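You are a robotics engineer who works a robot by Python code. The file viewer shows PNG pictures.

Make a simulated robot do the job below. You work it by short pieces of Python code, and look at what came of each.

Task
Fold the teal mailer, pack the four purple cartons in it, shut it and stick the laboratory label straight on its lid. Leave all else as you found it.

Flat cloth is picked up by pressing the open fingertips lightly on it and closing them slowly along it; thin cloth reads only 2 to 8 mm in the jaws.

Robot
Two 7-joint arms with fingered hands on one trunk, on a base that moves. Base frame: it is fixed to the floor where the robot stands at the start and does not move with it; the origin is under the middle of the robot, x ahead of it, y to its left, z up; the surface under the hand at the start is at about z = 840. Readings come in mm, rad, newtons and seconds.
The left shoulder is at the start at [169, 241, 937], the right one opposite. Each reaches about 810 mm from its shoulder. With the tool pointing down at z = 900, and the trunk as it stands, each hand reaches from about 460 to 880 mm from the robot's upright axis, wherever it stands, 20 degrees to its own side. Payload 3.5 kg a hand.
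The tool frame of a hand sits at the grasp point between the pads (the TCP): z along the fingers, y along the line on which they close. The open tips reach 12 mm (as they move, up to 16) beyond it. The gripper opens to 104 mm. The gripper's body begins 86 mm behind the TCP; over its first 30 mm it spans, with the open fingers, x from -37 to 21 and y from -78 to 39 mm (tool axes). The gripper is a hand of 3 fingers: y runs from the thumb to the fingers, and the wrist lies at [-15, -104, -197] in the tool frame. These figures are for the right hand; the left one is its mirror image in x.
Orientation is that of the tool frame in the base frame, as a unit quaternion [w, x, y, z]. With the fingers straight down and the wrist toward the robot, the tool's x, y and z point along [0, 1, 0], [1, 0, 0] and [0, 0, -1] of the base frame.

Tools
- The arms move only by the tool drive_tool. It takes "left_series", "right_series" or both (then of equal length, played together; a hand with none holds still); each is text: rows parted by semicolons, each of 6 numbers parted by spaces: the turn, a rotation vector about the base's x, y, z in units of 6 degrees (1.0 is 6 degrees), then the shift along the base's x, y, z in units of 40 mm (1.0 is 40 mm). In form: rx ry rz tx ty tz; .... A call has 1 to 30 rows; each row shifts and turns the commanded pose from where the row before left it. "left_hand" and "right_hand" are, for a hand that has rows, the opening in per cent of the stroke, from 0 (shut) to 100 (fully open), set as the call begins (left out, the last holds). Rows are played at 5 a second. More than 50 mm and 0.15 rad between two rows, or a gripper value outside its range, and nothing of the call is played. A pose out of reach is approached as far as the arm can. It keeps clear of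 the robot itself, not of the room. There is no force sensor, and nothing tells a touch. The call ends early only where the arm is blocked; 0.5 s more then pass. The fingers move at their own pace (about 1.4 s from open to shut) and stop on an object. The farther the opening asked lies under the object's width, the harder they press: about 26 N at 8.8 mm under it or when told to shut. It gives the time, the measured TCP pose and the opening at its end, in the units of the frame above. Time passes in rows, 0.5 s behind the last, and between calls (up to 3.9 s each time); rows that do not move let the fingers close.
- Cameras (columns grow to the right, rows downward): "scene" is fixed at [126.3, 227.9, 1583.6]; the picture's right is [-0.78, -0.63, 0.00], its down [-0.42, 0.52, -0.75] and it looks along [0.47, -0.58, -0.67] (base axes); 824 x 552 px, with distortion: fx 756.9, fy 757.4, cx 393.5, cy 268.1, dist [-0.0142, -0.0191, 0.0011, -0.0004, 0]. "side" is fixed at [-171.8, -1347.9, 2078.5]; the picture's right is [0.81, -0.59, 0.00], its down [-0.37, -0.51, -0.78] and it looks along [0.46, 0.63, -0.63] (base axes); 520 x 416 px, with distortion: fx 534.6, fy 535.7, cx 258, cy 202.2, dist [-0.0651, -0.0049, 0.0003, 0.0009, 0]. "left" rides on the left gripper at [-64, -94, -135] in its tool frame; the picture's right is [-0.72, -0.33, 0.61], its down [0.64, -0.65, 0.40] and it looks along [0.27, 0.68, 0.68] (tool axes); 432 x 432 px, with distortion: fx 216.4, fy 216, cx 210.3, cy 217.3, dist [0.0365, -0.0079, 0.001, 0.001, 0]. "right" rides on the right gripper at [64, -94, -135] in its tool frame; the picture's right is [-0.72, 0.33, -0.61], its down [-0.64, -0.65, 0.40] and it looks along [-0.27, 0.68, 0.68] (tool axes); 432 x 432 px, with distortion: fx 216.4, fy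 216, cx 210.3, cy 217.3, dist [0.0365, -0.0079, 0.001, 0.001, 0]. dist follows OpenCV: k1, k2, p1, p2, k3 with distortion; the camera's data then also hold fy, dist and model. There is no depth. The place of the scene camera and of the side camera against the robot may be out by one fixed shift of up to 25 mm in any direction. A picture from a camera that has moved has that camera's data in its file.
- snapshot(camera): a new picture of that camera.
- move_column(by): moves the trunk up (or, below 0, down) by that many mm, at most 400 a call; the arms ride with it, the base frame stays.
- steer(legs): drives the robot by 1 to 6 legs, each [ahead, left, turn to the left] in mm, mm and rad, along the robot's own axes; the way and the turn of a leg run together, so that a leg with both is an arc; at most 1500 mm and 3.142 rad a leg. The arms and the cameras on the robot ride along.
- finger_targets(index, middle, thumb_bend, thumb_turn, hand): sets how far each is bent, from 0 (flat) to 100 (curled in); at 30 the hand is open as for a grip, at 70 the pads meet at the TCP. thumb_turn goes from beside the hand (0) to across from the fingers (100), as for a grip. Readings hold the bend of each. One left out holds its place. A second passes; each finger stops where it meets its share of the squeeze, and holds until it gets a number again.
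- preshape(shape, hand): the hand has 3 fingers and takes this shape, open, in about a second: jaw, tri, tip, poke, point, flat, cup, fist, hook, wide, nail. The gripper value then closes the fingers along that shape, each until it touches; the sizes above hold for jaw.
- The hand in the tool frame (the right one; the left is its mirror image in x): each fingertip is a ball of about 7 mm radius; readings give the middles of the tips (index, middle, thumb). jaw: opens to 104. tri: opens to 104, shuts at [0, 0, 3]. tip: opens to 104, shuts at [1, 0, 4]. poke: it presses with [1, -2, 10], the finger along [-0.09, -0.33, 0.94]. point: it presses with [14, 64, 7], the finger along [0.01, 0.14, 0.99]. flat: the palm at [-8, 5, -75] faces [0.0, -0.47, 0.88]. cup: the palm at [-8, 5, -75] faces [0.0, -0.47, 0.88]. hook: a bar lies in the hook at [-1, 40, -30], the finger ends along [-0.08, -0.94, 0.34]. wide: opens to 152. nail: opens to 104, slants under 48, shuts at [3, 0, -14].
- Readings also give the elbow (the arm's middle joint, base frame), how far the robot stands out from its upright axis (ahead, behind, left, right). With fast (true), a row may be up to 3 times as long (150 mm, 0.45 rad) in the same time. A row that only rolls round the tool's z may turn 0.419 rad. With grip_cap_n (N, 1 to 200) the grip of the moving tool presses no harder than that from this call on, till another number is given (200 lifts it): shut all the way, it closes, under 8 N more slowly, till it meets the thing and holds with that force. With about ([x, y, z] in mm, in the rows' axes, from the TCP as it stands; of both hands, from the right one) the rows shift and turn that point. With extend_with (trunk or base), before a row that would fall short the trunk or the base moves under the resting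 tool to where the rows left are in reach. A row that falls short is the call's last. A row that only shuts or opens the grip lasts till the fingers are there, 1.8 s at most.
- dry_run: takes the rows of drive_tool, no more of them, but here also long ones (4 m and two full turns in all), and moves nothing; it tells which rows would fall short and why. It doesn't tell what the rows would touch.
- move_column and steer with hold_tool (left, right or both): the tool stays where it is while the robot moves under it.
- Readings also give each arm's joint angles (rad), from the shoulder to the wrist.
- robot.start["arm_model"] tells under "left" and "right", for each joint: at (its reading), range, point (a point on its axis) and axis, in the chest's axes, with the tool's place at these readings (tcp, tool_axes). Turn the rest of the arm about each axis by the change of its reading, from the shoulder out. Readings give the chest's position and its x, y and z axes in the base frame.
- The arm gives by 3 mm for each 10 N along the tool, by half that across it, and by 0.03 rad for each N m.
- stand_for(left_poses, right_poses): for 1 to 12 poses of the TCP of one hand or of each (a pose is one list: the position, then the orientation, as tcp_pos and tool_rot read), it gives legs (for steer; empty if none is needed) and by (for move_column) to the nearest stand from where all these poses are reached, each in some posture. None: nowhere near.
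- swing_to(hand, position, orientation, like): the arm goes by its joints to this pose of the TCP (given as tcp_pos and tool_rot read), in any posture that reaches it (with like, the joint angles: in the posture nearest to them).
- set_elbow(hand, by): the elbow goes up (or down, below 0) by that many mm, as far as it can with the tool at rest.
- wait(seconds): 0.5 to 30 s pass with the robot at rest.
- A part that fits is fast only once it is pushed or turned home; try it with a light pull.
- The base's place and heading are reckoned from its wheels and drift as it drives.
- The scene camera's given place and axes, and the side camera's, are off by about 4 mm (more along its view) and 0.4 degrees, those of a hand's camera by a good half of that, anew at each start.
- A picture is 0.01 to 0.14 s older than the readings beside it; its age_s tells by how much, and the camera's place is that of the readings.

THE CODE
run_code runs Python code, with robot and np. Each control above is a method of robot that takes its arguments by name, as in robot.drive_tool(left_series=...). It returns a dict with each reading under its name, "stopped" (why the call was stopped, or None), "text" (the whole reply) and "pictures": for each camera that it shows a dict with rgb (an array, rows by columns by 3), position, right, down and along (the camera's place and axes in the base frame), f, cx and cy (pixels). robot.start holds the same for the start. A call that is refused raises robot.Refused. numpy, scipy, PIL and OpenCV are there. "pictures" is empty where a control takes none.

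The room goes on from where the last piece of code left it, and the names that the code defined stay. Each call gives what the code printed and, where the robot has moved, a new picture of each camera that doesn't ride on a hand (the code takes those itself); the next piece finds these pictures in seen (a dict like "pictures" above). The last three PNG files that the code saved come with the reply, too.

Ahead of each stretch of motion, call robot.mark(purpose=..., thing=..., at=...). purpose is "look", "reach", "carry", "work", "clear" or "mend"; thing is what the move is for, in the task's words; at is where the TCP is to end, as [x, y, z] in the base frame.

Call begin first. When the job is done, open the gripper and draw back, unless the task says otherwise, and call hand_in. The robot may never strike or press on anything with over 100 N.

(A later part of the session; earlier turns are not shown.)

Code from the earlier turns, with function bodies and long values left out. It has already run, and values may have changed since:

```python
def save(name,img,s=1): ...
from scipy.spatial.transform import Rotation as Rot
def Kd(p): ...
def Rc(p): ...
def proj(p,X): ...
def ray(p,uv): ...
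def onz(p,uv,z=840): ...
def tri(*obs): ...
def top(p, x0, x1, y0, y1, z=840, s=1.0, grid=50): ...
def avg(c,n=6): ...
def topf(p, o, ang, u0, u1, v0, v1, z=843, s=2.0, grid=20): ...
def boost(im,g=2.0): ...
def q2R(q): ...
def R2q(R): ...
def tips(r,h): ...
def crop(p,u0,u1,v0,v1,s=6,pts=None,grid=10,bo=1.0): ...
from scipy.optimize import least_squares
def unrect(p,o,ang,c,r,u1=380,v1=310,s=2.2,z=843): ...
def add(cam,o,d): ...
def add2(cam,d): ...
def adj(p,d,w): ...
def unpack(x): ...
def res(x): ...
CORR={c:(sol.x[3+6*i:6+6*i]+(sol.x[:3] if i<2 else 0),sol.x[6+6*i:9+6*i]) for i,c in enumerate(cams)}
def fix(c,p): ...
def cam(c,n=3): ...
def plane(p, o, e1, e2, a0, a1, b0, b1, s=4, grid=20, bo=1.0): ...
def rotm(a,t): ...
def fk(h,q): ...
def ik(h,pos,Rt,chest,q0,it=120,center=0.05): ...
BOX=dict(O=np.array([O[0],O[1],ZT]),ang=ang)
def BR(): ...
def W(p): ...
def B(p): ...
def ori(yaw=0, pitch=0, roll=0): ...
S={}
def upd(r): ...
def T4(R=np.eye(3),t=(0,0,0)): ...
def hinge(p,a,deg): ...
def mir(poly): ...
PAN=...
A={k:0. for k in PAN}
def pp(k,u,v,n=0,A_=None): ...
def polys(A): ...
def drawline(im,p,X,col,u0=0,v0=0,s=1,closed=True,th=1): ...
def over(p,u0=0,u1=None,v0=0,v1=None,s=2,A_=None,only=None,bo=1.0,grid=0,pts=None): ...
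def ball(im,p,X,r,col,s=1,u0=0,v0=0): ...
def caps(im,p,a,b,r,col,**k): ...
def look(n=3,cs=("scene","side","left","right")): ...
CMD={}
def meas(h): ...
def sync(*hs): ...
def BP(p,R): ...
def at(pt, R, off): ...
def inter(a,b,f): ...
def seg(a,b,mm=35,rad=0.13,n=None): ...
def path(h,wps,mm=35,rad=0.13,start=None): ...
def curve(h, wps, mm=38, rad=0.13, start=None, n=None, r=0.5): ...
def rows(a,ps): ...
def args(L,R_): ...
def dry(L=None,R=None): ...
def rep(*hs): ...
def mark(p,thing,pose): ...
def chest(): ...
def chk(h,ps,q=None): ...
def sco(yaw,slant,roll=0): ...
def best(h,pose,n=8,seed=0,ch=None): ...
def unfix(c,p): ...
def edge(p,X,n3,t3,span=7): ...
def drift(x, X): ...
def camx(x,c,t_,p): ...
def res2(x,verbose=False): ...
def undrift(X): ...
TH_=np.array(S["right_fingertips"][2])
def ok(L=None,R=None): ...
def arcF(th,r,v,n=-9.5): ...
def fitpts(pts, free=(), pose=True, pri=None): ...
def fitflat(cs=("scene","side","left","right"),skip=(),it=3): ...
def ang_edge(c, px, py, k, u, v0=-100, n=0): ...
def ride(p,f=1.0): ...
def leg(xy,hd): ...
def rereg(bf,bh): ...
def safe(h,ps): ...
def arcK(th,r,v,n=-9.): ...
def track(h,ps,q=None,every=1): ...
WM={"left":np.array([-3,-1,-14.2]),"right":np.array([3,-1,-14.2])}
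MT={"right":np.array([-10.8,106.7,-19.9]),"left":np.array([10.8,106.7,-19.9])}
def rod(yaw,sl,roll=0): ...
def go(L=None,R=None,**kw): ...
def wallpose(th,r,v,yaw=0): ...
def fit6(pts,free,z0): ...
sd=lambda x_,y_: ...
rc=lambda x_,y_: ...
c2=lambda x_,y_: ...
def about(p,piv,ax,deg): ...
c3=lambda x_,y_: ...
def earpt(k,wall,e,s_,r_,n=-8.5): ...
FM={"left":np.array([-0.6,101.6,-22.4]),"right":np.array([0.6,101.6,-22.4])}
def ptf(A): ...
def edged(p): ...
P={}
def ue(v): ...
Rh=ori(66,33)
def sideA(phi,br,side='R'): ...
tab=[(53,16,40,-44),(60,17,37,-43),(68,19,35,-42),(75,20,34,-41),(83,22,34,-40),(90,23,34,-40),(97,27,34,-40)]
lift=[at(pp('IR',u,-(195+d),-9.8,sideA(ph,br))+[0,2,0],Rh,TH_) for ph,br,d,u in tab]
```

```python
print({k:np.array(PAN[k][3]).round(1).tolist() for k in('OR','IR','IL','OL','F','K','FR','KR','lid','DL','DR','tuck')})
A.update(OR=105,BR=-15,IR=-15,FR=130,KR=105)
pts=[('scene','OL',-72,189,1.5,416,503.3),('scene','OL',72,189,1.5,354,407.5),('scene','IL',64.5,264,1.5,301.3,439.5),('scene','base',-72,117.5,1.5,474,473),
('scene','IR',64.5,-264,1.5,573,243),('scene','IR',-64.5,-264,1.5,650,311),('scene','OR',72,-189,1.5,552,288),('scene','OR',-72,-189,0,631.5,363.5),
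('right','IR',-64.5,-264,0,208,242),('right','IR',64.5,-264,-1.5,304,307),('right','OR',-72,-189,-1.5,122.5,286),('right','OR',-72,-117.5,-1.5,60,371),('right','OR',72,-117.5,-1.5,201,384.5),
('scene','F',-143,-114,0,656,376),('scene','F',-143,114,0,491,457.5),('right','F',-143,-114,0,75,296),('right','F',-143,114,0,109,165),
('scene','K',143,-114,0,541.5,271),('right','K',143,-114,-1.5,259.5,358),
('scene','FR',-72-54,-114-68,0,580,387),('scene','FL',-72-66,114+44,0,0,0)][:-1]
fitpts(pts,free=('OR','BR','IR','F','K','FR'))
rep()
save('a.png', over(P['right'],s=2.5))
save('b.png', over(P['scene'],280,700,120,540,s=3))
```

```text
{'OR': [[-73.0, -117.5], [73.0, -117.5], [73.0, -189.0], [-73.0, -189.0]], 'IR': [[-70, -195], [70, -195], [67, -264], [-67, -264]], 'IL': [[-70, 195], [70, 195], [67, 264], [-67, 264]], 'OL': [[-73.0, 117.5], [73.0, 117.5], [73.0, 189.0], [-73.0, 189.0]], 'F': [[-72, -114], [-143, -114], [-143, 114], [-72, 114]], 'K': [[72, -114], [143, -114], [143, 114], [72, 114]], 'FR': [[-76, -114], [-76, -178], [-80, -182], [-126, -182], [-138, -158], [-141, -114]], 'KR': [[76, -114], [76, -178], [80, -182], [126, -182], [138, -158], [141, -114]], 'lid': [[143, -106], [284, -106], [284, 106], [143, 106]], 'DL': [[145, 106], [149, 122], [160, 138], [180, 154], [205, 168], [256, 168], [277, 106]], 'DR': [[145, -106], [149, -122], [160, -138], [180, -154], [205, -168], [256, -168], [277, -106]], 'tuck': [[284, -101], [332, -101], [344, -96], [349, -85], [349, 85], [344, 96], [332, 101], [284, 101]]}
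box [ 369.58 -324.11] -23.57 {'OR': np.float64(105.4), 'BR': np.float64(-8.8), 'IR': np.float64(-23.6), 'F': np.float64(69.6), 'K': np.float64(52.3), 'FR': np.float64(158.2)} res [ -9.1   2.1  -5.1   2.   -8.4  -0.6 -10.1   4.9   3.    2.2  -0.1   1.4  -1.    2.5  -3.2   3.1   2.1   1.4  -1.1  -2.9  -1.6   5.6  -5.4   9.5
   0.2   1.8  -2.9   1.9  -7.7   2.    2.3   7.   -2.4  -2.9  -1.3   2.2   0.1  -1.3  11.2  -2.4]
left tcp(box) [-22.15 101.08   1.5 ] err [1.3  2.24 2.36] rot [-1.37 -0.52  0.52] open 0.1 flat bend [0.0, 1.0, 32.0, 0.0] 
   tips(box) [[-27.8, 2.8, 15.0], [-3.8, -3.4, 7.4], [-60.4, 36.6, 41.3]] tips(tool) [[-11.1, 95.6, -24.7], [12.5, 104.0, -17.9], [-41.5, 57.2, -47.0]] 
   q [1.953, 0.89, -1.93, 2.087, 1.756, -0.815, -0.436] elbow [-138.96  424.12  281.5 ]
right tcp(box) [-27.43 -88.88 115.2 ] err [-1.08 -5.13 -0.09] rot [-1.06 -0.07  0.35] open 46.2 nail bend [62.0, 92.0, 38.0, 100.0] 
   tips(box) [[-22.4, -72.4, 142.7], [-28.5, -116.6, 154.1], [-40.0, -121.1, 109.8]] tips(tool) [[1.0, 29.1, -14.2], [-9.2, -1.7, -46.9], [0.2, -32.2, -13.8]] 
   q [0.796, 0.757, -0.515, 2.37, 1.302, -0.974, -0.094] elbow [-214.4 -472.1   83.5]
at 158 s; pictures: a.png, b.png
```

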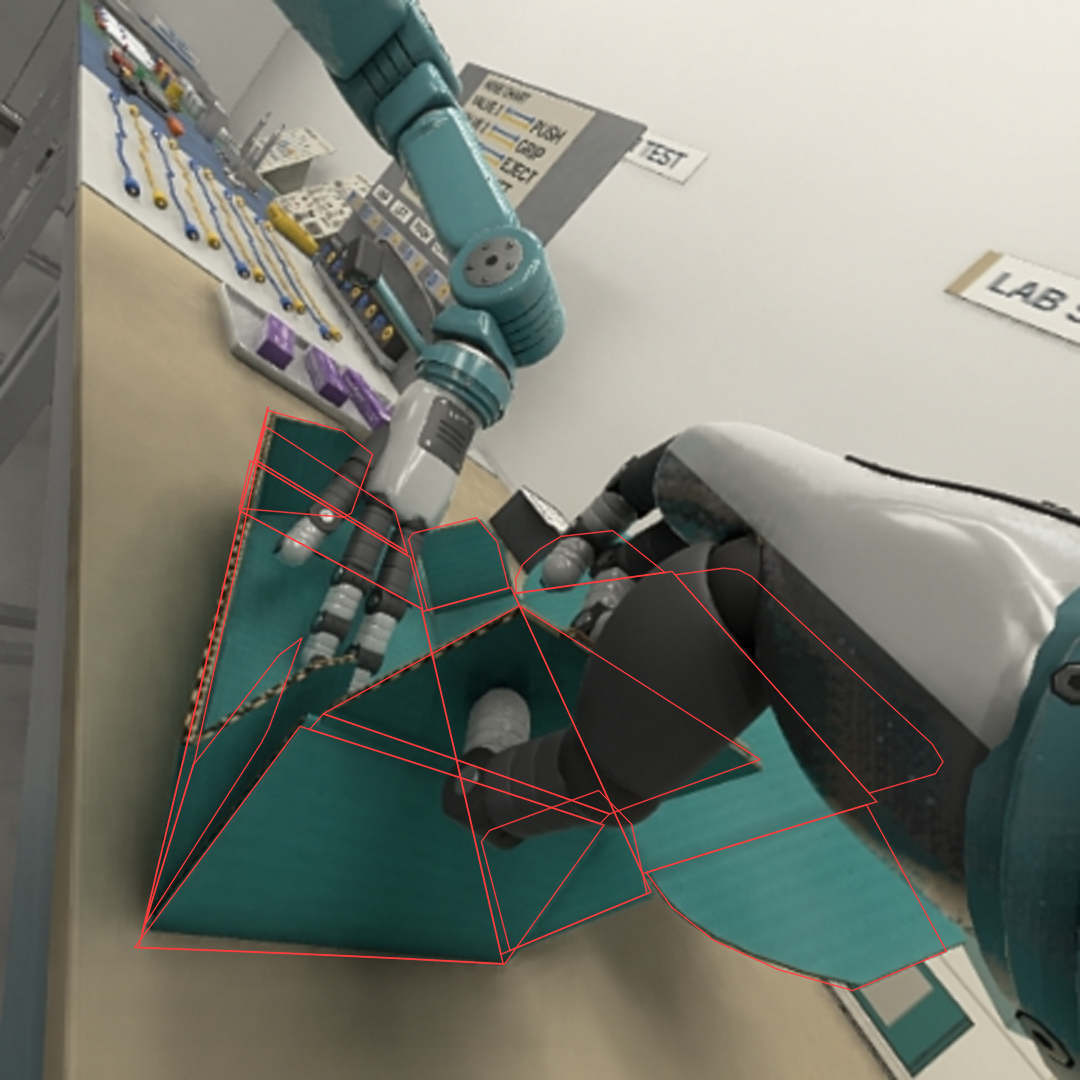

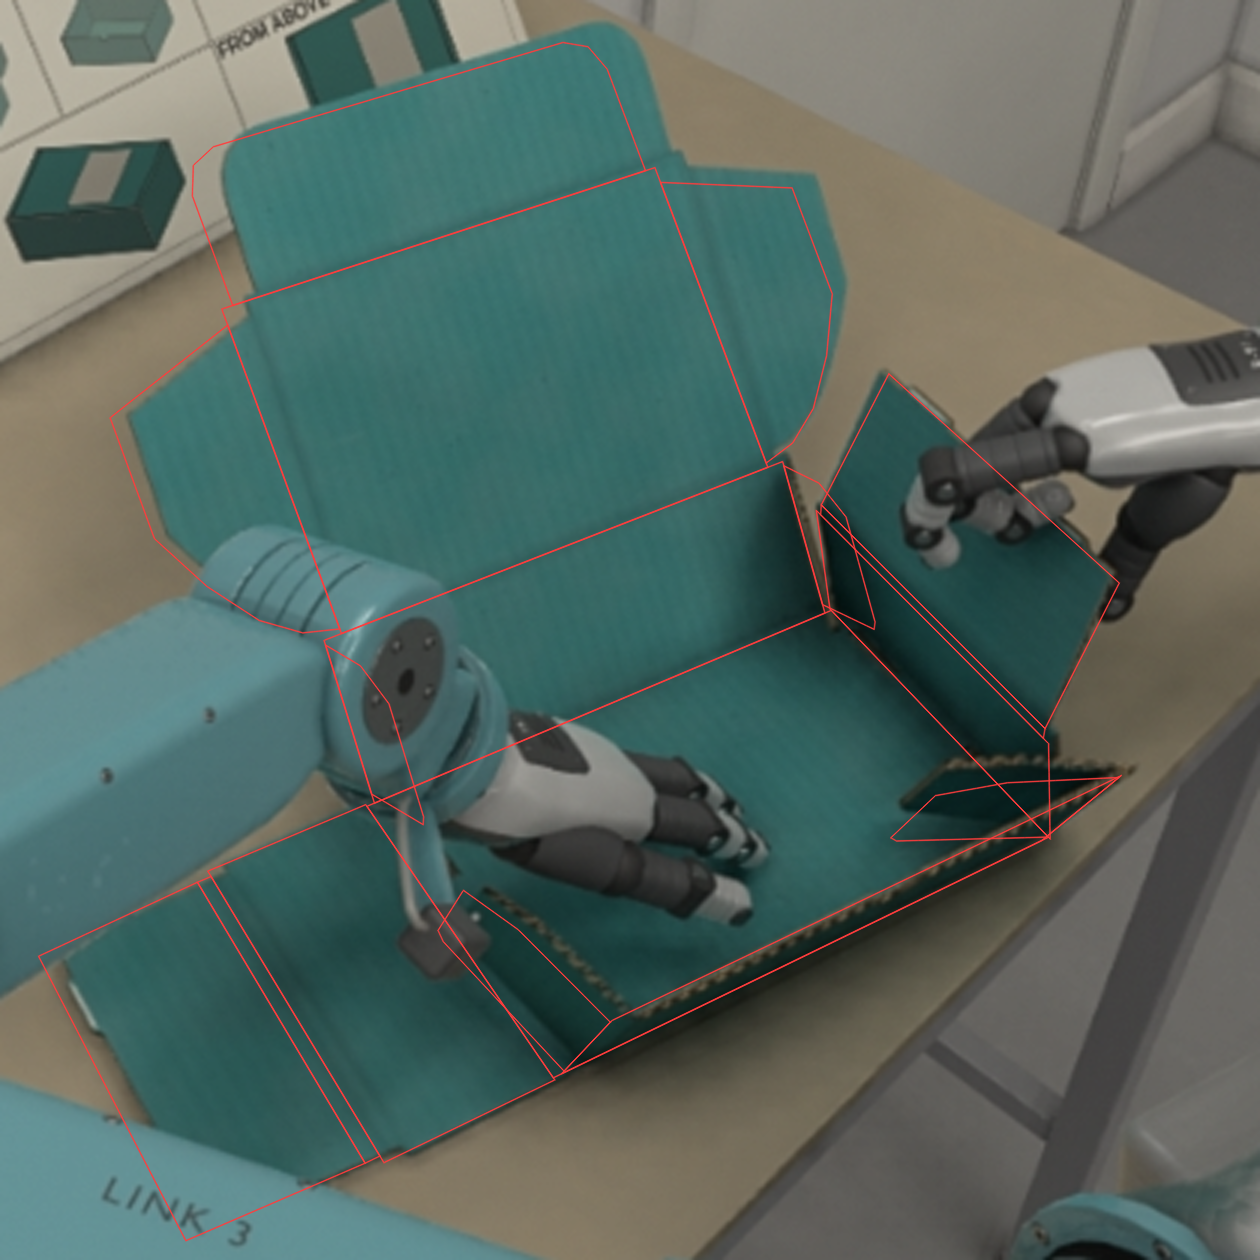

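```python
def fitall(pts,free=(),tilt=True,setp=True,wz=0.3):
    # pts: (cam,panel,u,v,n,px,py); updates BOX (planar part) and A; returns tilt
    def f(z):
        A2=dict(A);A2.update(zip(free,z[6:]));Tm=ptf(A2);Rb=Rot.from_euler("ZYX",z[3:6],degrees=True).as_matrix();r=[]
        for c,k,u,v,n,px,py in pts: r.append(proj(P[c],W(Rb@(Tm[k]@[u,v,n,1])[:3]+z[:3]))-[px,py])
        r.append((z[6:]-z0[6:])*.01)
        r.append(np.array([z[2],z[4],z[5]])*(wz*0.1 if tilt else 100))
        return np.concatenate(r)
    z0=np.r_[np.zeros(6),[A[k] for k in free]]
    s=least_squares(f,z0,loss='soft_l1',f_scale=1.5); z=s.x
    print('d',z[:3].round(1),'yaw/pitch/roll',z[3:6].round(1),{k:round(float(x),1) for k,x in zip(free,z[6:])})
    print('res',[(p[0][:2]+p[1],np.round(r,1).tolist()) for p,r in zip(pts,s.fun[:2*len(pts)].reshape(-1,2)) if np.abs(r).max()>1.5])
    if setp:
        BOX['O']=W([z[0],z[1],0]);BOX['ang']+=np.radians(z[3]);A.update({k:float(x) for k,x in zip(free,z[6:])}); print(BOX)
    return z
pts=[('scene','OL',-73,189,1.5,416,503.3),('scene','OL',73,189,1.5,354,407.5),('scene','IL',67,264,1.5,301.3,439.5),('scene','base',-72,117.5,1.5,474,473),
('scene','IR',67,-264,1.5,573,243),('scene','IR',-67,-264,1.5,650,311),('scene','OR',73,-189,1.5,552,288),('scene','OR',-73,-189,0,631.5,363.5),
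('right','IR',-67,-264,0,208,242),('right','IR',67,-264,-1.5,304,307),('right','OR',-73,-189,-1.5,122.5,286),('right','OR',-73,-117.5,-1.5,60,371),('right','OR',73,-117.5,-1.5,201,384.5),
('scene','F',-143,-114,0,656,376),('scene','F',-143,114,0,491,457.5),('right','F',-143,-114,0,75,296),('right','F',-143,114,0,109,165),
('scene','K',143,-114,0,541.5,271),('right','K',143,-114,-1.5,259.5,358),('scene','FR',-126,-182,0,580,387)]
z=fitall(pts,free=('OR','BR','IR','F','K','FR','OL'))
rep()
```

```text
d [-2.1 -1.   6.6] yaw/pitch/roll [-0.   1.3  0.7] {'OR': 106.0, 'BR': 58.4, 'IR': -94.7, 'F': 66.4, 'K': 50.7, 'FR': 162.8, 'OL': -3.8}
res [('scOL', [-6.9, 1.1]), ('scOL', [-4.0, 1.1]), ('scIL', [-7.4, -0.4]), ('scbase', [-7.9, 0.9]), ('scIR', [1.2, 1.7]), ('riIR', [1.8, -0.5]), ('riOR', [2.9, -0.2]), ('riOR', [-4.8, 5.1]), ('riOR', [2.0, 1.1]), ('scF', [2.1, 0.3]), ('scF', [-3.4, -0.7]), ('riF', [-1.4, -9.1]), ('riK', [1.9, -0.2]), ('scFR', [16.9, -0.4])]
{'O': array([ 367.26, -324.16,  840.  ]), 'ang': np.float64(-0.41164508540590444)}
left tcp(box) [-20.07 102.06   1.5 ] err [1.3  2.24 2.36] rot [-1.37 -0.52  0.52] open 0.1 flat bend [0.0, 1.0, 32.0, 0.0] 
   tips(box) [[-25.7, 3.8, 15.0], [-1.7, -2.4, 7.4], [-58.3, 37.6, 41.3]] tips(tool) [[-11.1, 95.6, -24.7], [12.5, 104.0, -17.9], [-41.5, 57.2, -47.0]] 
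   q [1.953, 0.89, -1.93, 2.087, 1.756, -0.815, -0.436] elbow [-136.98  425.06  281.5 ]
right tcp(box) [-25.3 -87.9 115.2] err [-1.08 -5.13 -0.09] rot [-1.06 -0.07  0.35] open 46.2 nail bend [62.0, 92.0, 38.0, 100.0] 
   tips(box) [[-20.3, -71.5, 142.7], [-26.4, -115.7, 154.1], [-37.8, -120.2, 109.8]] tips(tool) [[1.0, 29.1, -14.2], [-9.2, -1.7, -46.9], [0.2, -32.2, -13.8]] 
   q [0.796, 0.757, -0.515, 2.37, 1.302, -0.974, -0.094] elbow [-212.16 -471.18   83.5 ]
at 158 s; pictures: none, as the robot has not moved
```

```python
look(4)
save('a.png', crop(P['side'],160,310,180,320,8,grid=10))
save('b.png', over(P['left'],s=2.5))
save('c.png', crop(P['right'],20,340,120,420,4,grid=20,bo=1.5))
print(CORR)
print(S['text'])
```

```text
{'scene': (array([ -7.5 ,  -4.45, -12.83]), array([ 0., -0., -0.])), 'side': (array([-10.66,  -0.98, -13.82]), array([-0.,  0., -0.])), 'left': (array([ 0.95, -0.94, -4.11]), array([0., 0., 0.])), 'right': (array([-2.1 , -0.18, -2.27]), array([ 0.,  0., -0.]))}
Traceback (most recent call last):
  File "code87", line 6, in <module>
    print(S['text'])
          ~^^^^^^^^
KeyError: 'text'
at 158 s; pictures: a.png, b.png, c.png
```

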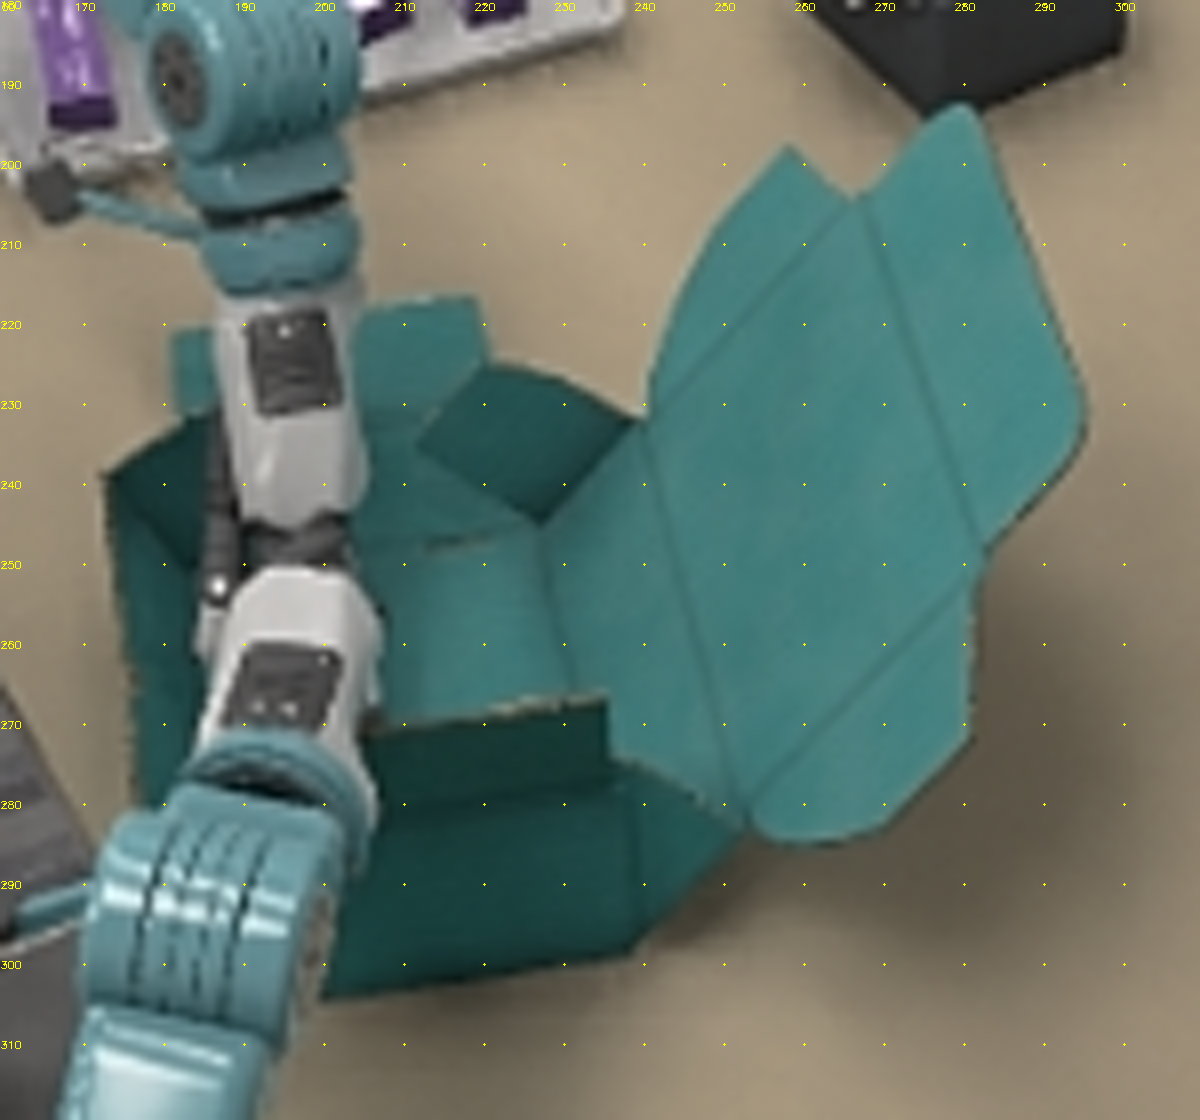

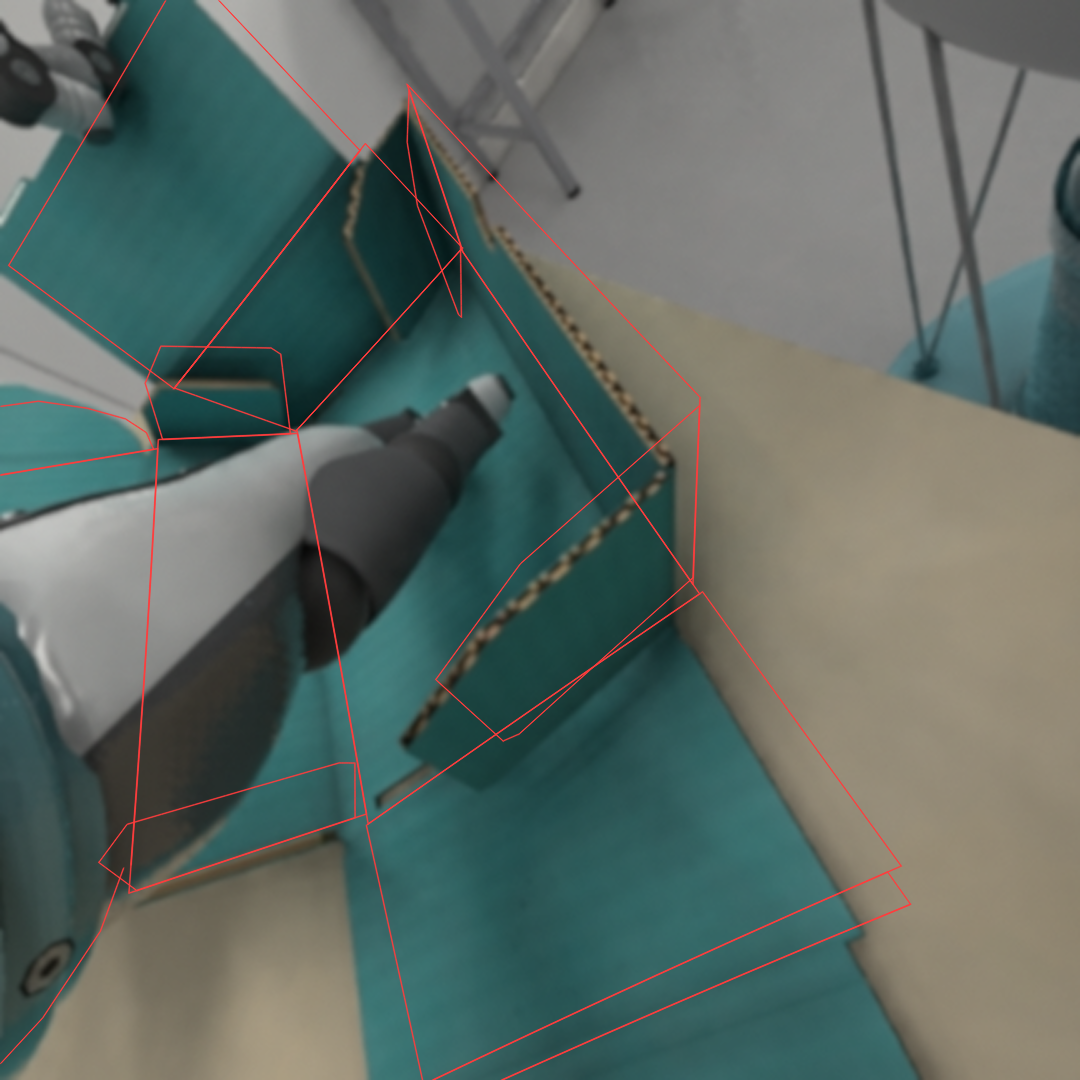

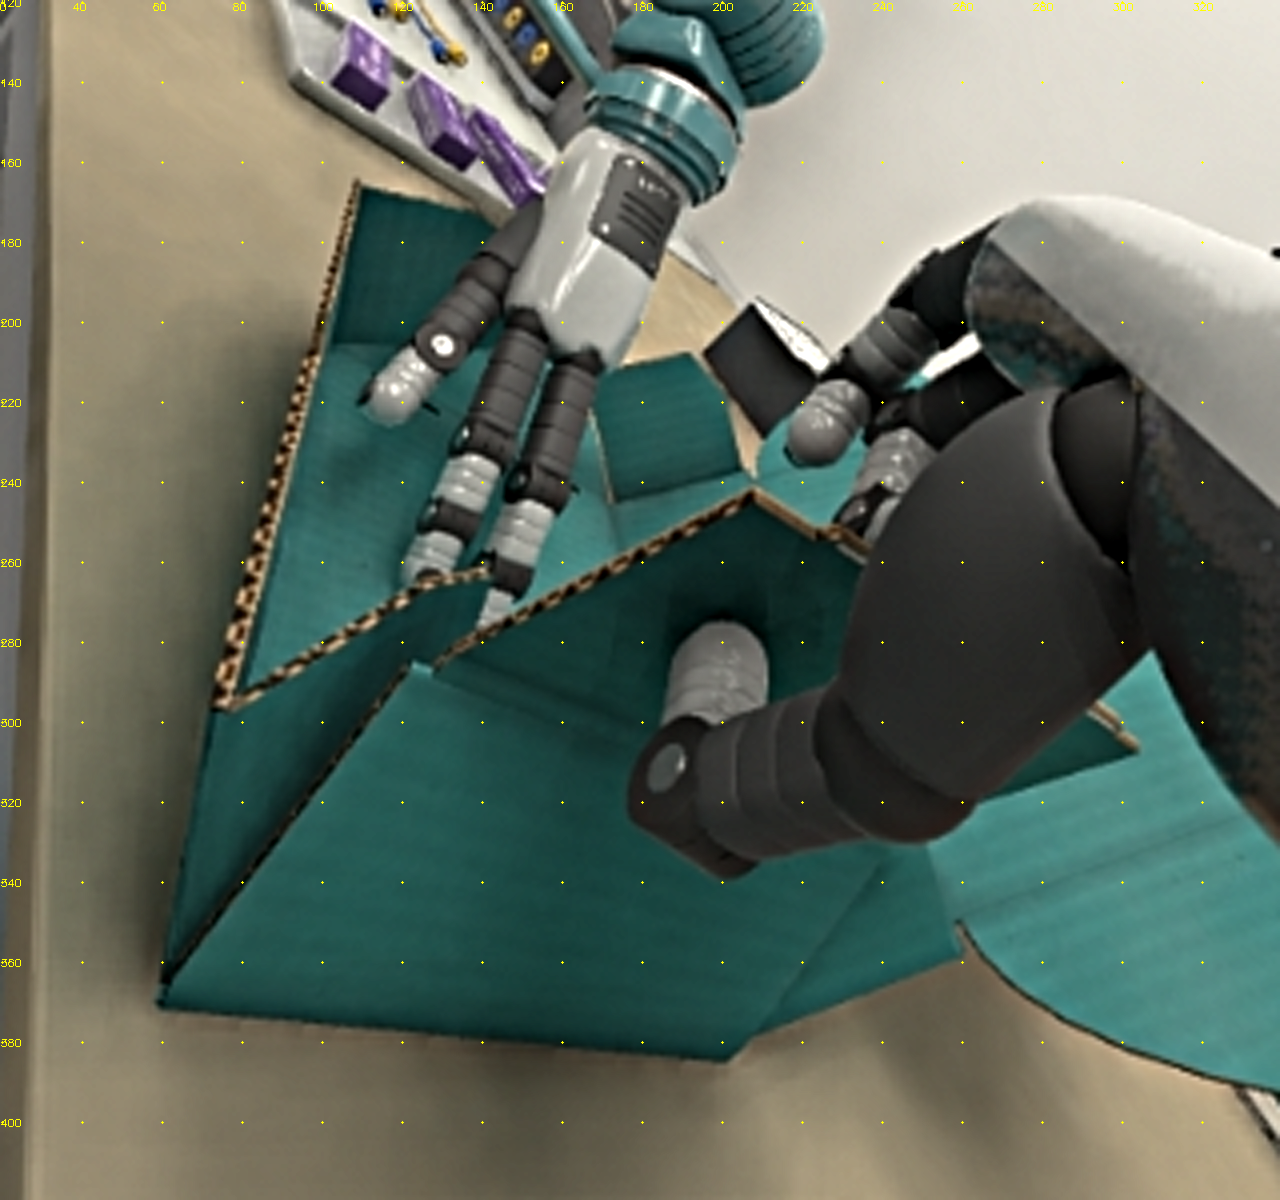

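```python
pl=[('left','base',-72,117.5,1.5,678/2.5,625/2.5),('left','base',72,117.5,1.5,343/2.5,836/2.5),('left','OL',-73,189,1.5,864/2.5,934/2.5),('left','F',-143,114,0,671/2.5,461/2.5),('left','F',-143,-114,0,407/2.5,105/2.5),('left','K',143,114,0,135/2.5,905/2.5),('left','K',143,-114,1.5,150/2.5,447/2.5)]
pl=[p[:5]+(p[5]-.5,p[6]-.5) for p in pl]
ps=[('side','IL',-67,264,1.5,181,220.8),('side','IL',67,264,1.5,219,216.5),('side','F',-143,114,0,172.5,238.5),('side','K',143,114,0,239.5,231.5),('side','K',143,-114,0,252.5,282.5),('side','OR',73,-117.5,-1.5,238.5,298.5),('side','base',72,114,1.5,227,245),('side','IR',67,-264,0,235.5,266.5)]
A.update(BR=-17,IR=-17,OL=0,F=69,K=53,FR=135)
for nm,pp_ in (('scene',[p for p in pts[:-1] if p[0]=='scene']),('right',[p for p in pts if p[0]=='right']),('left',pl),('side',ps)):
    print(nm); fitall(pp_,free=('OR','BR','F','K'),tilt=False,setp=False)
print('all'); fitall(pts[:-1]+pl+ps,free=('OR','BR','F','K','OL'),tilt=True,setp=False)
T=np.r_[tips(S,'left'),tips(S,'right')]
save('a.png', crop(P['scene'],480,680,260,440,6,pts=T))
save('b.png', crop(P['right'],100,260,200,310,6,pts=T))
print({k:v for k,v in S.items() if 'robot' in k or 'chest' in k or 'trunk' in k})
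```

```text
scene
d [ 3.3 -7.1 -0. ] yaw/pitch/roll [ 1.  0. -0.] {'OR': 107.4, 'BR': -12.5, 'F': 68.6, 'K': 50.3}
res [('scIL', [-2.6, -2.5]), ('scbase', [-2.6, 1.9]), ('scF', [2.3, -2.2])]
right
d [ 7.4  4.6 -0. ] yaw/pitch/roll [-1.3  0.   0. ] {'OR': 105.9, 'BR': -18.3, 'F': 66.1, 'K': 48.4}
res [('riOR', [1.9, -0.3]), ('riF', [-0.3, -1.7])]
left
d [ 5.3  3.5 -0. ] yaw/pitch/roll [-2.2 -0.  -0. ] {'OR': 106.0, 'BR': -17.0, 'F': 67.3, 'K': 43.7}
res [('lebase', [0.7, 2.0]), ('lebase', [1.6, 0.8]), ('leF', [0.0, -5.4]), ('leK', [-4.9, 0.3]), ('leK', [4.6, 0.7])]
side
d [ 7.5  2.  -0. ] yaw/pitch/roll [-1.5 -0.  -0. ] {'OR': 107.8, 'BR': -20.9, 'F': 65.6, 'K': 51.8}
res []
all
d [ 6.7  2.6 -0.7] yaw/pitch/roll [-1.5  0.3 -0.5] {'OR': 104.5, 'BR': -15.8, 'F': 66.7, 'K': 50.2, 'OL': -3.8}
res [('scOL', [-15.8, 0.4]), ('scOL', [-8.2, -0.5]), ('scIL', [-11.5, -3.0]), ('scbase', [-16.6, 1.5]), ('scIR', [2.0, -0.4]), ('scIR', [-0.8, 1.7]), ('scOR', [-2.2, 0.8]), ('scOR', [-6.0, 2.9]), ('riIR', [2.2, 0.5]), ('riOR', [0.8, 1.7]), ('riOR', [-2.7, 2.8]), ('riOR', [1.7, 2.2]), ('scF', [-5.5, 4.7]), ('scF', [-14.3, 1.9]), ('scK', [-2.6, 1.4]), ('lebase', [3.5, 0.7]), ('leOL', [0.5, -8.6]), ('leF', [-0.0, -1.6]), ('leF', [-2.3, -4.2]), ('leK', [-5.9, 0.0]), ('leK', [1.7, -1.7]), ('siIL', [0.1, 2.9]), ('siIL', [0.1, 2.6])]
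{'trunk travel left (down, up)': [-197.0, 557.0], 'robot x, y, heading': [-55.3, -174.4, -0.42], 'chest position': [15.8, -207.5, 1101.8], 'chest axes': [[0.8906, -0.3954, -0.2245], [0.4059, 0.9139, 0.0004], [0.205, -0.0915, 0.9745]]}
at 158 s; pictures: a.png, b.png
```

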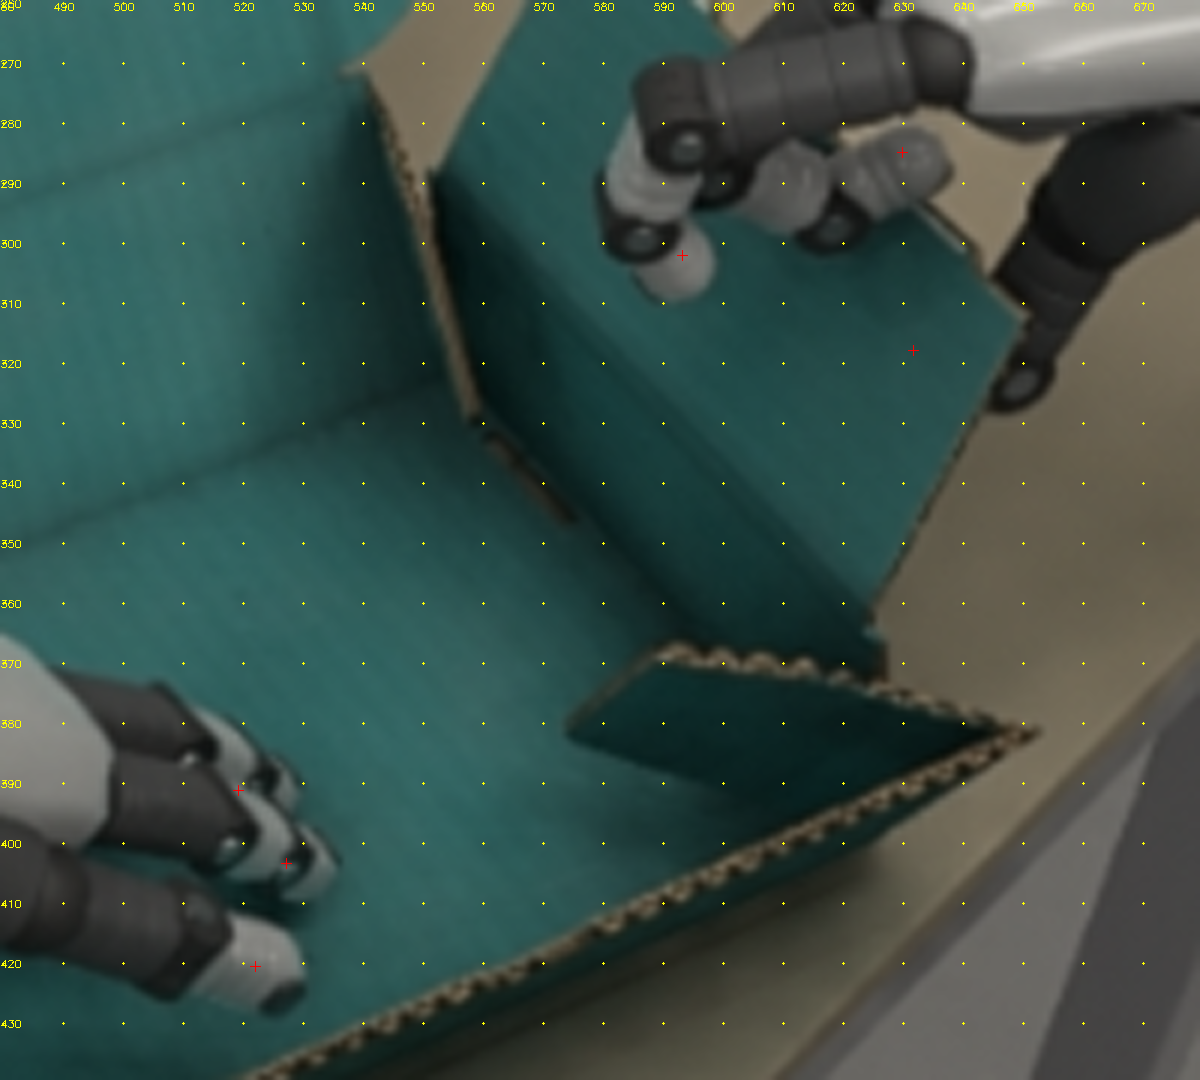

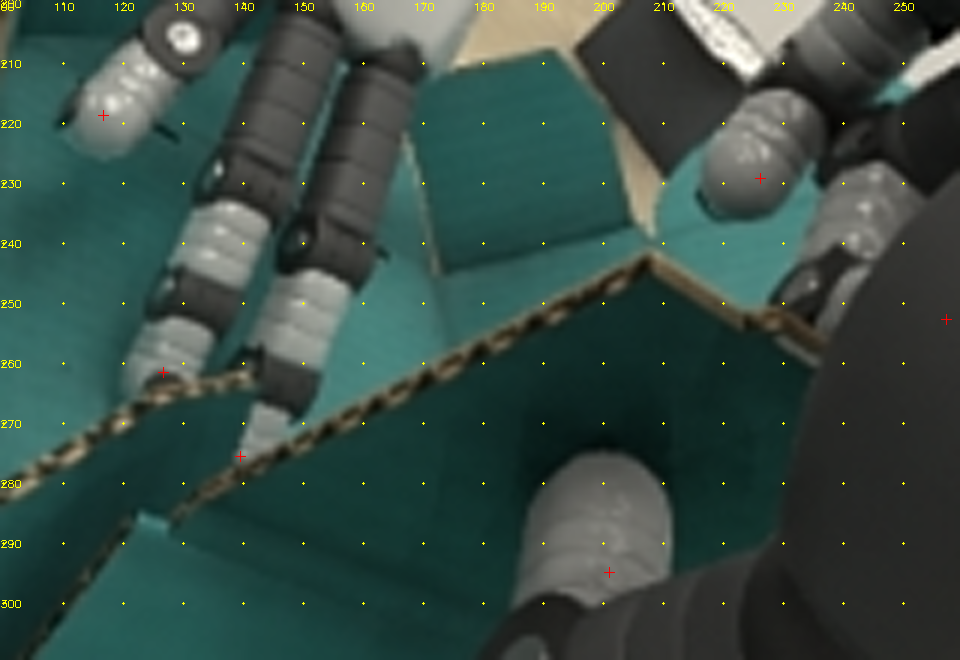

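```python
fitall([p for p in pts[:-1] if p[0]=='right']+ps+pl[:3],free=('OR','BR','F','K'),tilt=False)
A.update(FR=135,KR=115,OL=0)
rep()
def b2(sl=10,roll=4,yaw=0):
    R=np.array([[0,0,-1],[1,0,0],[0,-1,0.]]).T
    R=rotm([0,1,0],-np.radians(roll))@R     # fingers (+u) up, thumb down
    R=rotm([1,0,0],np.radians(sl))@R
    return rotm([0,0,1],np.radians(yaw))@R
print(b2().round(2), WM, FM, MT)
# left
Rl=BR().T@CMD['left'][1]
Lw=[at([-8,15,45],Rl,MT['left']),at([-5,55,120],Rl,MT['left']),at([9,118,135],b2(14,4),WM['left'])]
Lp=curve('left',Lw,mm=45,rad=0.145); print(len(Lp))
q=track('left',Lp,every=2)
Lq=path('left',[at([9,102,88],b2(10,4),WM['left']),at([0,104,75],b2(10,8),[5.5,0,3])],start=Lp[-1],mm=15)
q=track('left',Lq,q=q)
Rr=BR().T@CMD['right'][1]
JT=np.array([-2.5,32,3.5])
Rw=[at([-44,-135,124],Rr,TH_),at([-44,-185,122],Rr,TH_),at([-40,-250,112],ori(74,38),TH_),at([0,-255,135],ori(90,45),JT)]
Rp=curve('right',Rw,mm=25,rad=0.1); print(len(Rp))
q=track('right',Rp,every=2)
Rq=path('right',[at([0,-225,90],ori(90,50),JT),at([0,-150,112],ori(90,45),JT),at([0,-100,115],ori(90,35),JT),at([0,-74,89],ori(90,25),JT),at([0,-80,50],ori(90,5),JT),at([0,-114,35],ori(90,0),[0,0,3])],start=Rp[-1],mm=50)
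q=track('right',Rq,q=q)
```

```text
d [ 7.5  4.2 -0. ] yaw/pitch/roll [-1.5  0.   0. ] {'OR': 105.9, 'BR': -18.2, 'F': 66.2, 'K': 50.2}
res [('riOR', [1.9, 0.4]), ('lebase', [-0.2, 2.3]), ('lebase', [1.4, 3.2]), ('leOL', [-0.1, -1.7])]
{'O': array([ 375.85, -323.3 ,  840.  ]), 'ang': np.float64(-0.4378581962892832)}
left tcp(box) [-30.15  97.07   1.5 ] err [1.24 2.28 2.36] rot [-1.36 -0.56  0.52] open 0.1 flat bend [0.0, 1.0, 32.0, 0.0] 
   tips(box) [[-33.2, -1.3, 15.0], [-9.0, -6.9, 7.4], [-66.7, 31.6, 41.3]] tips(tool) [[-11.1, 95.6, -24.7], [12.5, 104.0, -17.9], [-41.5, 57.2, -47.0]] 
   q [1.953, 0.89, -1.93, 2.087, 1.756, -0.815, -0.436] elbow [-155.48  416.9   281.5 ]
right tcp(box) [-30.4  -92.96 115.2 ] err [-0.94 -5.16 -0.09] rot [-1.05 -0.1   0.35] open 46.2 nail bend [62.0, 92.0, 38.0, 100.0] 
   tips(box) [[-25.8, -76.4, 142.7], [-30.8, -120.7, 154.1], [-42.1, -125.6, 109.8]] tips(tool) [[1.0, 29.1, -14.2], [-9.2, -1.7, -46.9], [0.2, -32.2, -13.8]] 
   q [0.796, 0.757, -0.515, 2.37, 1.302, -0.974, -0.094] elbow [-207.14 -481.01   83.5 ]
[[ 0.07  1.    0.  ]
 [ 0.17 -0.01 -0.98]
 [-0.98  0.07 -0.17]] {'left': array([ -3. ,  -1. , -14.2]), 'right': array([  3. ,  -1. , -14.2])} {'left': array([ -0.6, 101.6, -22.4]), 'right': array([  0.6, 101.6, -22.4])} {'right': array([-10.8, 106.7, -19.9]), 'left': array([ 10.8, 106.7, -19.9])}
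16
0 0 0.00 mg0.43 [ 1.89  0.97 -1.72  2.09  1.8  -1.02 -0.48] el [-171.  429.  271.] wr [-18. 196. 246.]
2 0 0.00 mg0.49 [ 1.82  1.07 -1.44  2.02  1.96 -1.22 -0.51] el [-196.  447.  265.] wr [ -9. 242. 303.]
4 0 0.00 mg0.55 [ 1.67  1.12 -1.28  1.96  2.06 -1.19 -0.42] el [-209.  455.  245.] wr [ -0. 276. 295.]
6 0 0.00 mg0.57 [ 1.48  1.16 -1.13  1.94  2.13 -1.09 -0.3 ] el [-225.  462.  225.] wr [ -1. 301. 274.]
8 0 0.00 mg0.56 [ 1.27  1.2  -0.97  1.96  2.18 -0.96 -0.18] el [-244.  468.  205.] wr [-11. 319. 247.]
10 0 0.00 mg0.51 [ 1.01  1.22 -0.78  2.01  2.2  -0.8  -0.03] el [-265.  472.  186.] wr [-28. 327. 218.]
12 0 0.00 mg0.43 [ 0.72  1.22 -0.56  2.09  2.15 -0.62  0.16] el [-288.  472.  165.] wr [-52. 325. 190.]
14 0 0.00 mg0.33 [ 0.49  1.2  -0.42  2.18  1.99 -0.41  0.46] el [-309.  471.  147.] wr [-79. 312. 165.]
15 0 0.00 mg0.28 [ 0.46  1.22 -0.46  2.23  1.85 -0.26  0.69] el [-314.  473.  151.] wr [-93. 302. 155.]
0 0 0.00 mg0.30 [ 0.39  1.15 -0.41  2.22  1.82 -0.29  0.66] el [-318.  465.  130.] wr [-93. 298. 140.]
1 0 0.00 mg0.31 [ 0.34  1.07 -0.36  2.2   1.8  -0.32  0.63] el [-322.  454.  109.] wr [-93. 294. 125.]
2 0 0.00 mg0.34 [ 0.29  0.99 -0.33  2.18  1.78 -0.36  0.58] el [-327.  442.   87.] wr [-93. 291. 110.]
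3 0 0.00 mg0.36 [ 0.25  0.91 -0.29  2.15  1.77 -0.41  0.53] el [-333.  427.   67.] wr [-93. 287.  95.]
4 0 0.00 mg0.37 [ 0.17  0.85 -0.18  2.15  1.82 -0.49  0.43] el [-347.  417.   53.] wr [-98. 296.  90.]
5 0 0.00 mg0.37 [ 0.12  0.78 -0.08  2.14  1.85 -0.57  0.34] el [-360.  403.   39.] wr [-102.  305.   86.]
9
0 0 0.00 mg0.13 [ 0.78  0.82 -0.46  2.38  1.38 -0.94 -0.11] el [-212. -497.   88.] wr [ -83. -296.  234.]
2 0 0.00 mg0.16 [ 0.65  0.97 -0.31  2.36  1.63 -0.88 -0.32] el [-249. -530.  107.] wr [ -82. -343.  232.]
4 0 0.00 mg0.25 [ 0.43  1.   -0.07  2.26  1.91 -0.93 -0.64] el [-285. -539.  102.] wr [ -74. -396.  217.]
6 0 0.00 mg0.49 [ 0.43  0.86  0.07  2.02  2.09 -1.25 -0.9 ] el [-279. -516.   71.] wr [ -38. -450.  198.]
8 0 0.00 mg0.46 [ 0.59  0.78  0.03  1.71  2.22 -1.55 -1.08] el [-244. -499.   68.] wr [  13. -493.  180.]
0 0 0.00 mg0.48 [ 0.54  0.72  0.03  1.7   2.19 -1.53 -1.13] el [-250. -485.   50.] wr [  13. -480.  148.]
1 0 0.00 mg0.49 [ 0.5   0.65  0.02  1.68  2.17 -1.52 -1.19] el [-256. -469.   34.] wr [  13. -466.  114.]
2 0 0.00 mg0.58 [ 0.54  0.63 -0.05  1.79  2.09 -1.43 -1.09] el [-245. -463.   33.] wr [  13. -428.  136.]
3 0 0.00 mg0.64 [ 0.6   0.61 -0.13  1.87  2.   -1.35 -0.98] el [-230. -455.   35.] wr [  13. -388.  157.]
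4 0 0.00 mg0.58 [ 0.68  0.62 -0.23  1.93  1.91 -1.31 -0.88] el [-213. -455.   45.] wr [  13. -358.  180.]
5 0 0.00 mg0.55 [ 0.78  0.62 -0.35  1.97  1.82 -1.27 -0.76] el [-193. -452.   58.] wr [  13. -327.  201.]
6 0 0.00 mg0.54 [ 0.85  0.63 -0.45  1.98  1.75 -1.26 -0.7 ] el [-181. -452.   68.] wr [  13. -305.  208.]
7 0 0.00 mg0.53 [ 0.92  0.63 -0.55  1.98  1.68 -1.25 -0.63] el [-167. -450.   79.] wr [  13. -282.  213.]
8 0 0.00 mg0.53 [ 1.01  0.65 -0.66  1.99  1.63 -1.28 -0.56] el [-154. -453.   96.] wr [  13. -268.  224.]
9 0 0.00 mg0.53 [ 1.11  0.66 -0.77  1.98  1.59 -1.3  -0.5 ] el [-141. -453.  114.] wr [  13. -252.  232.]
10 0 0.00 mg0.54 [ 1.21  0.66 -0.89  1.97  1.55 -1.33 -0.44] el [-128. -451.  132.] wr [  13. -233.  238.]
11 0 0.00 mg0.56 [ 1.28  0.65 -0.99  1.95  1.52 -1.34 -0.41] el [-119. -447.  145.] wr [  15. -218.  235.]
at 158 s; pictures: none, as the robot has not moved
```

```python
L=[CMD['left']]*5+Lp
R=Rp+[Rp[-1]]*(len(L)-len(Rp))
mark('clear','right side wall of the teal mailer',Rp[-1])
go(L,R)
r=upd(robot.preshape(shape='wide',hand='left'))
r=upd(robot.preshape(shape='jaw',hand='right'))
look(3)
rep()
A.update(OR=50,BR=-3,IR=-3,FR=85,KR=75)
save('a.png', over(P['right'],s=2.5))
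save('b.png', over(P['scene'],280,760,120,540,s=3))
save('c.png', over(P['left'],s=2.5))
```

```text
t 163.3 ["left joints allow a turn about the tool's z of: [0.0, 0.0]", "right joints allow a turn about the tool's z of: [4.538, -2.094]"]
left tcp(box) [ 10.44 106.36 126.9 ] err [ 0.23  1.43 -1.83] rot [-0.36  0.13  0.02] open 0.1 flat bend [0.0, 1.0, 32.0, 0.0] 
   tips(box) [[105.1, 126.2, 149.8], [114.2, 122.1, 127.5], [64.7, 141.3, 182.0]] tips(tool) [[-11.1, 95.6, -24.7], [10.1, 103.3, -15.5], [-41.5, 57.2, -47.0]] 
   q [0.974, 1.368, -1.077, 2.229, 2.878, -0.093, -0.265] elbow [-299.75  484.96  204.9 ]
right tcp(box) [  -2.01 -282.84  114.3 ] err [ 0.49 -2.74 -0.55] rot [-0.23  0.04  0.13] open 43.0 nail bend [62.0, 93.0, 41.0, 100.0] 
   tips(box) [[-3.0, -272.2, 144.9], [7.7, -318.9, 144.8], [-2.9, -314.3, 105.0]] tips(tool) [[1.0, 29.1, -14.2], [-9.6, -4.1, -47.1], [0.9, -28.9, -15.6]] 
   q [0.597, 0.892, -0.075, 1.696, 2.316, -1.464, -1.159] elbow [-251.19 -520.4    91.3 ]
left tcp(box) [ 10.44 106.36 126.9 ] err [ 0.23  1.43 -1.83] rot [-0.36  0.13  0.02] open 151.4 wide bend [14.0, 16.0, 0.0, 100.0] 
   tips(box) [[92.2, 117.5, 141.5], [95.1, 120.4, 125.2], [-73.8, 122.1, 124.6]] tips(tool) [[-6.0, 82.3, -14.3], [10.7, 84.1, -13.3], [0.2, -84.5, -14.7]] 
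   q [0.974, 1.368, -1.077, 2.229, 2.878, -0.093, -0.265] elbow [-299.75  484.96  204.9 ]
right tcp(box) [  -2.01 -282.84  114.2 ] err [ 0.49 -2.74 -0.65] rot [-0.23  0.04  0.13] open 95.3 jaw bend [31.0, 35.0, 34.0, 97.0] 
   tips(box) [[-8.1, -240.1, 150.5], [8.7, -242.4, 148.8], [-3.0, -322.7, 72.4]] tips(tool) [[6.0, 55.9, 4.3], [-10.8, 53.1, 3.9], [1.0, -57.8, 1.6]] 
   q [0.597, 0.892, -0.075, 1.696, 2.316, -1.464, -1.159] elbow [-251.19 -520.4    91.3 ]
at 168 s; pictures: scene, side, a.png, b.png, c.png
```

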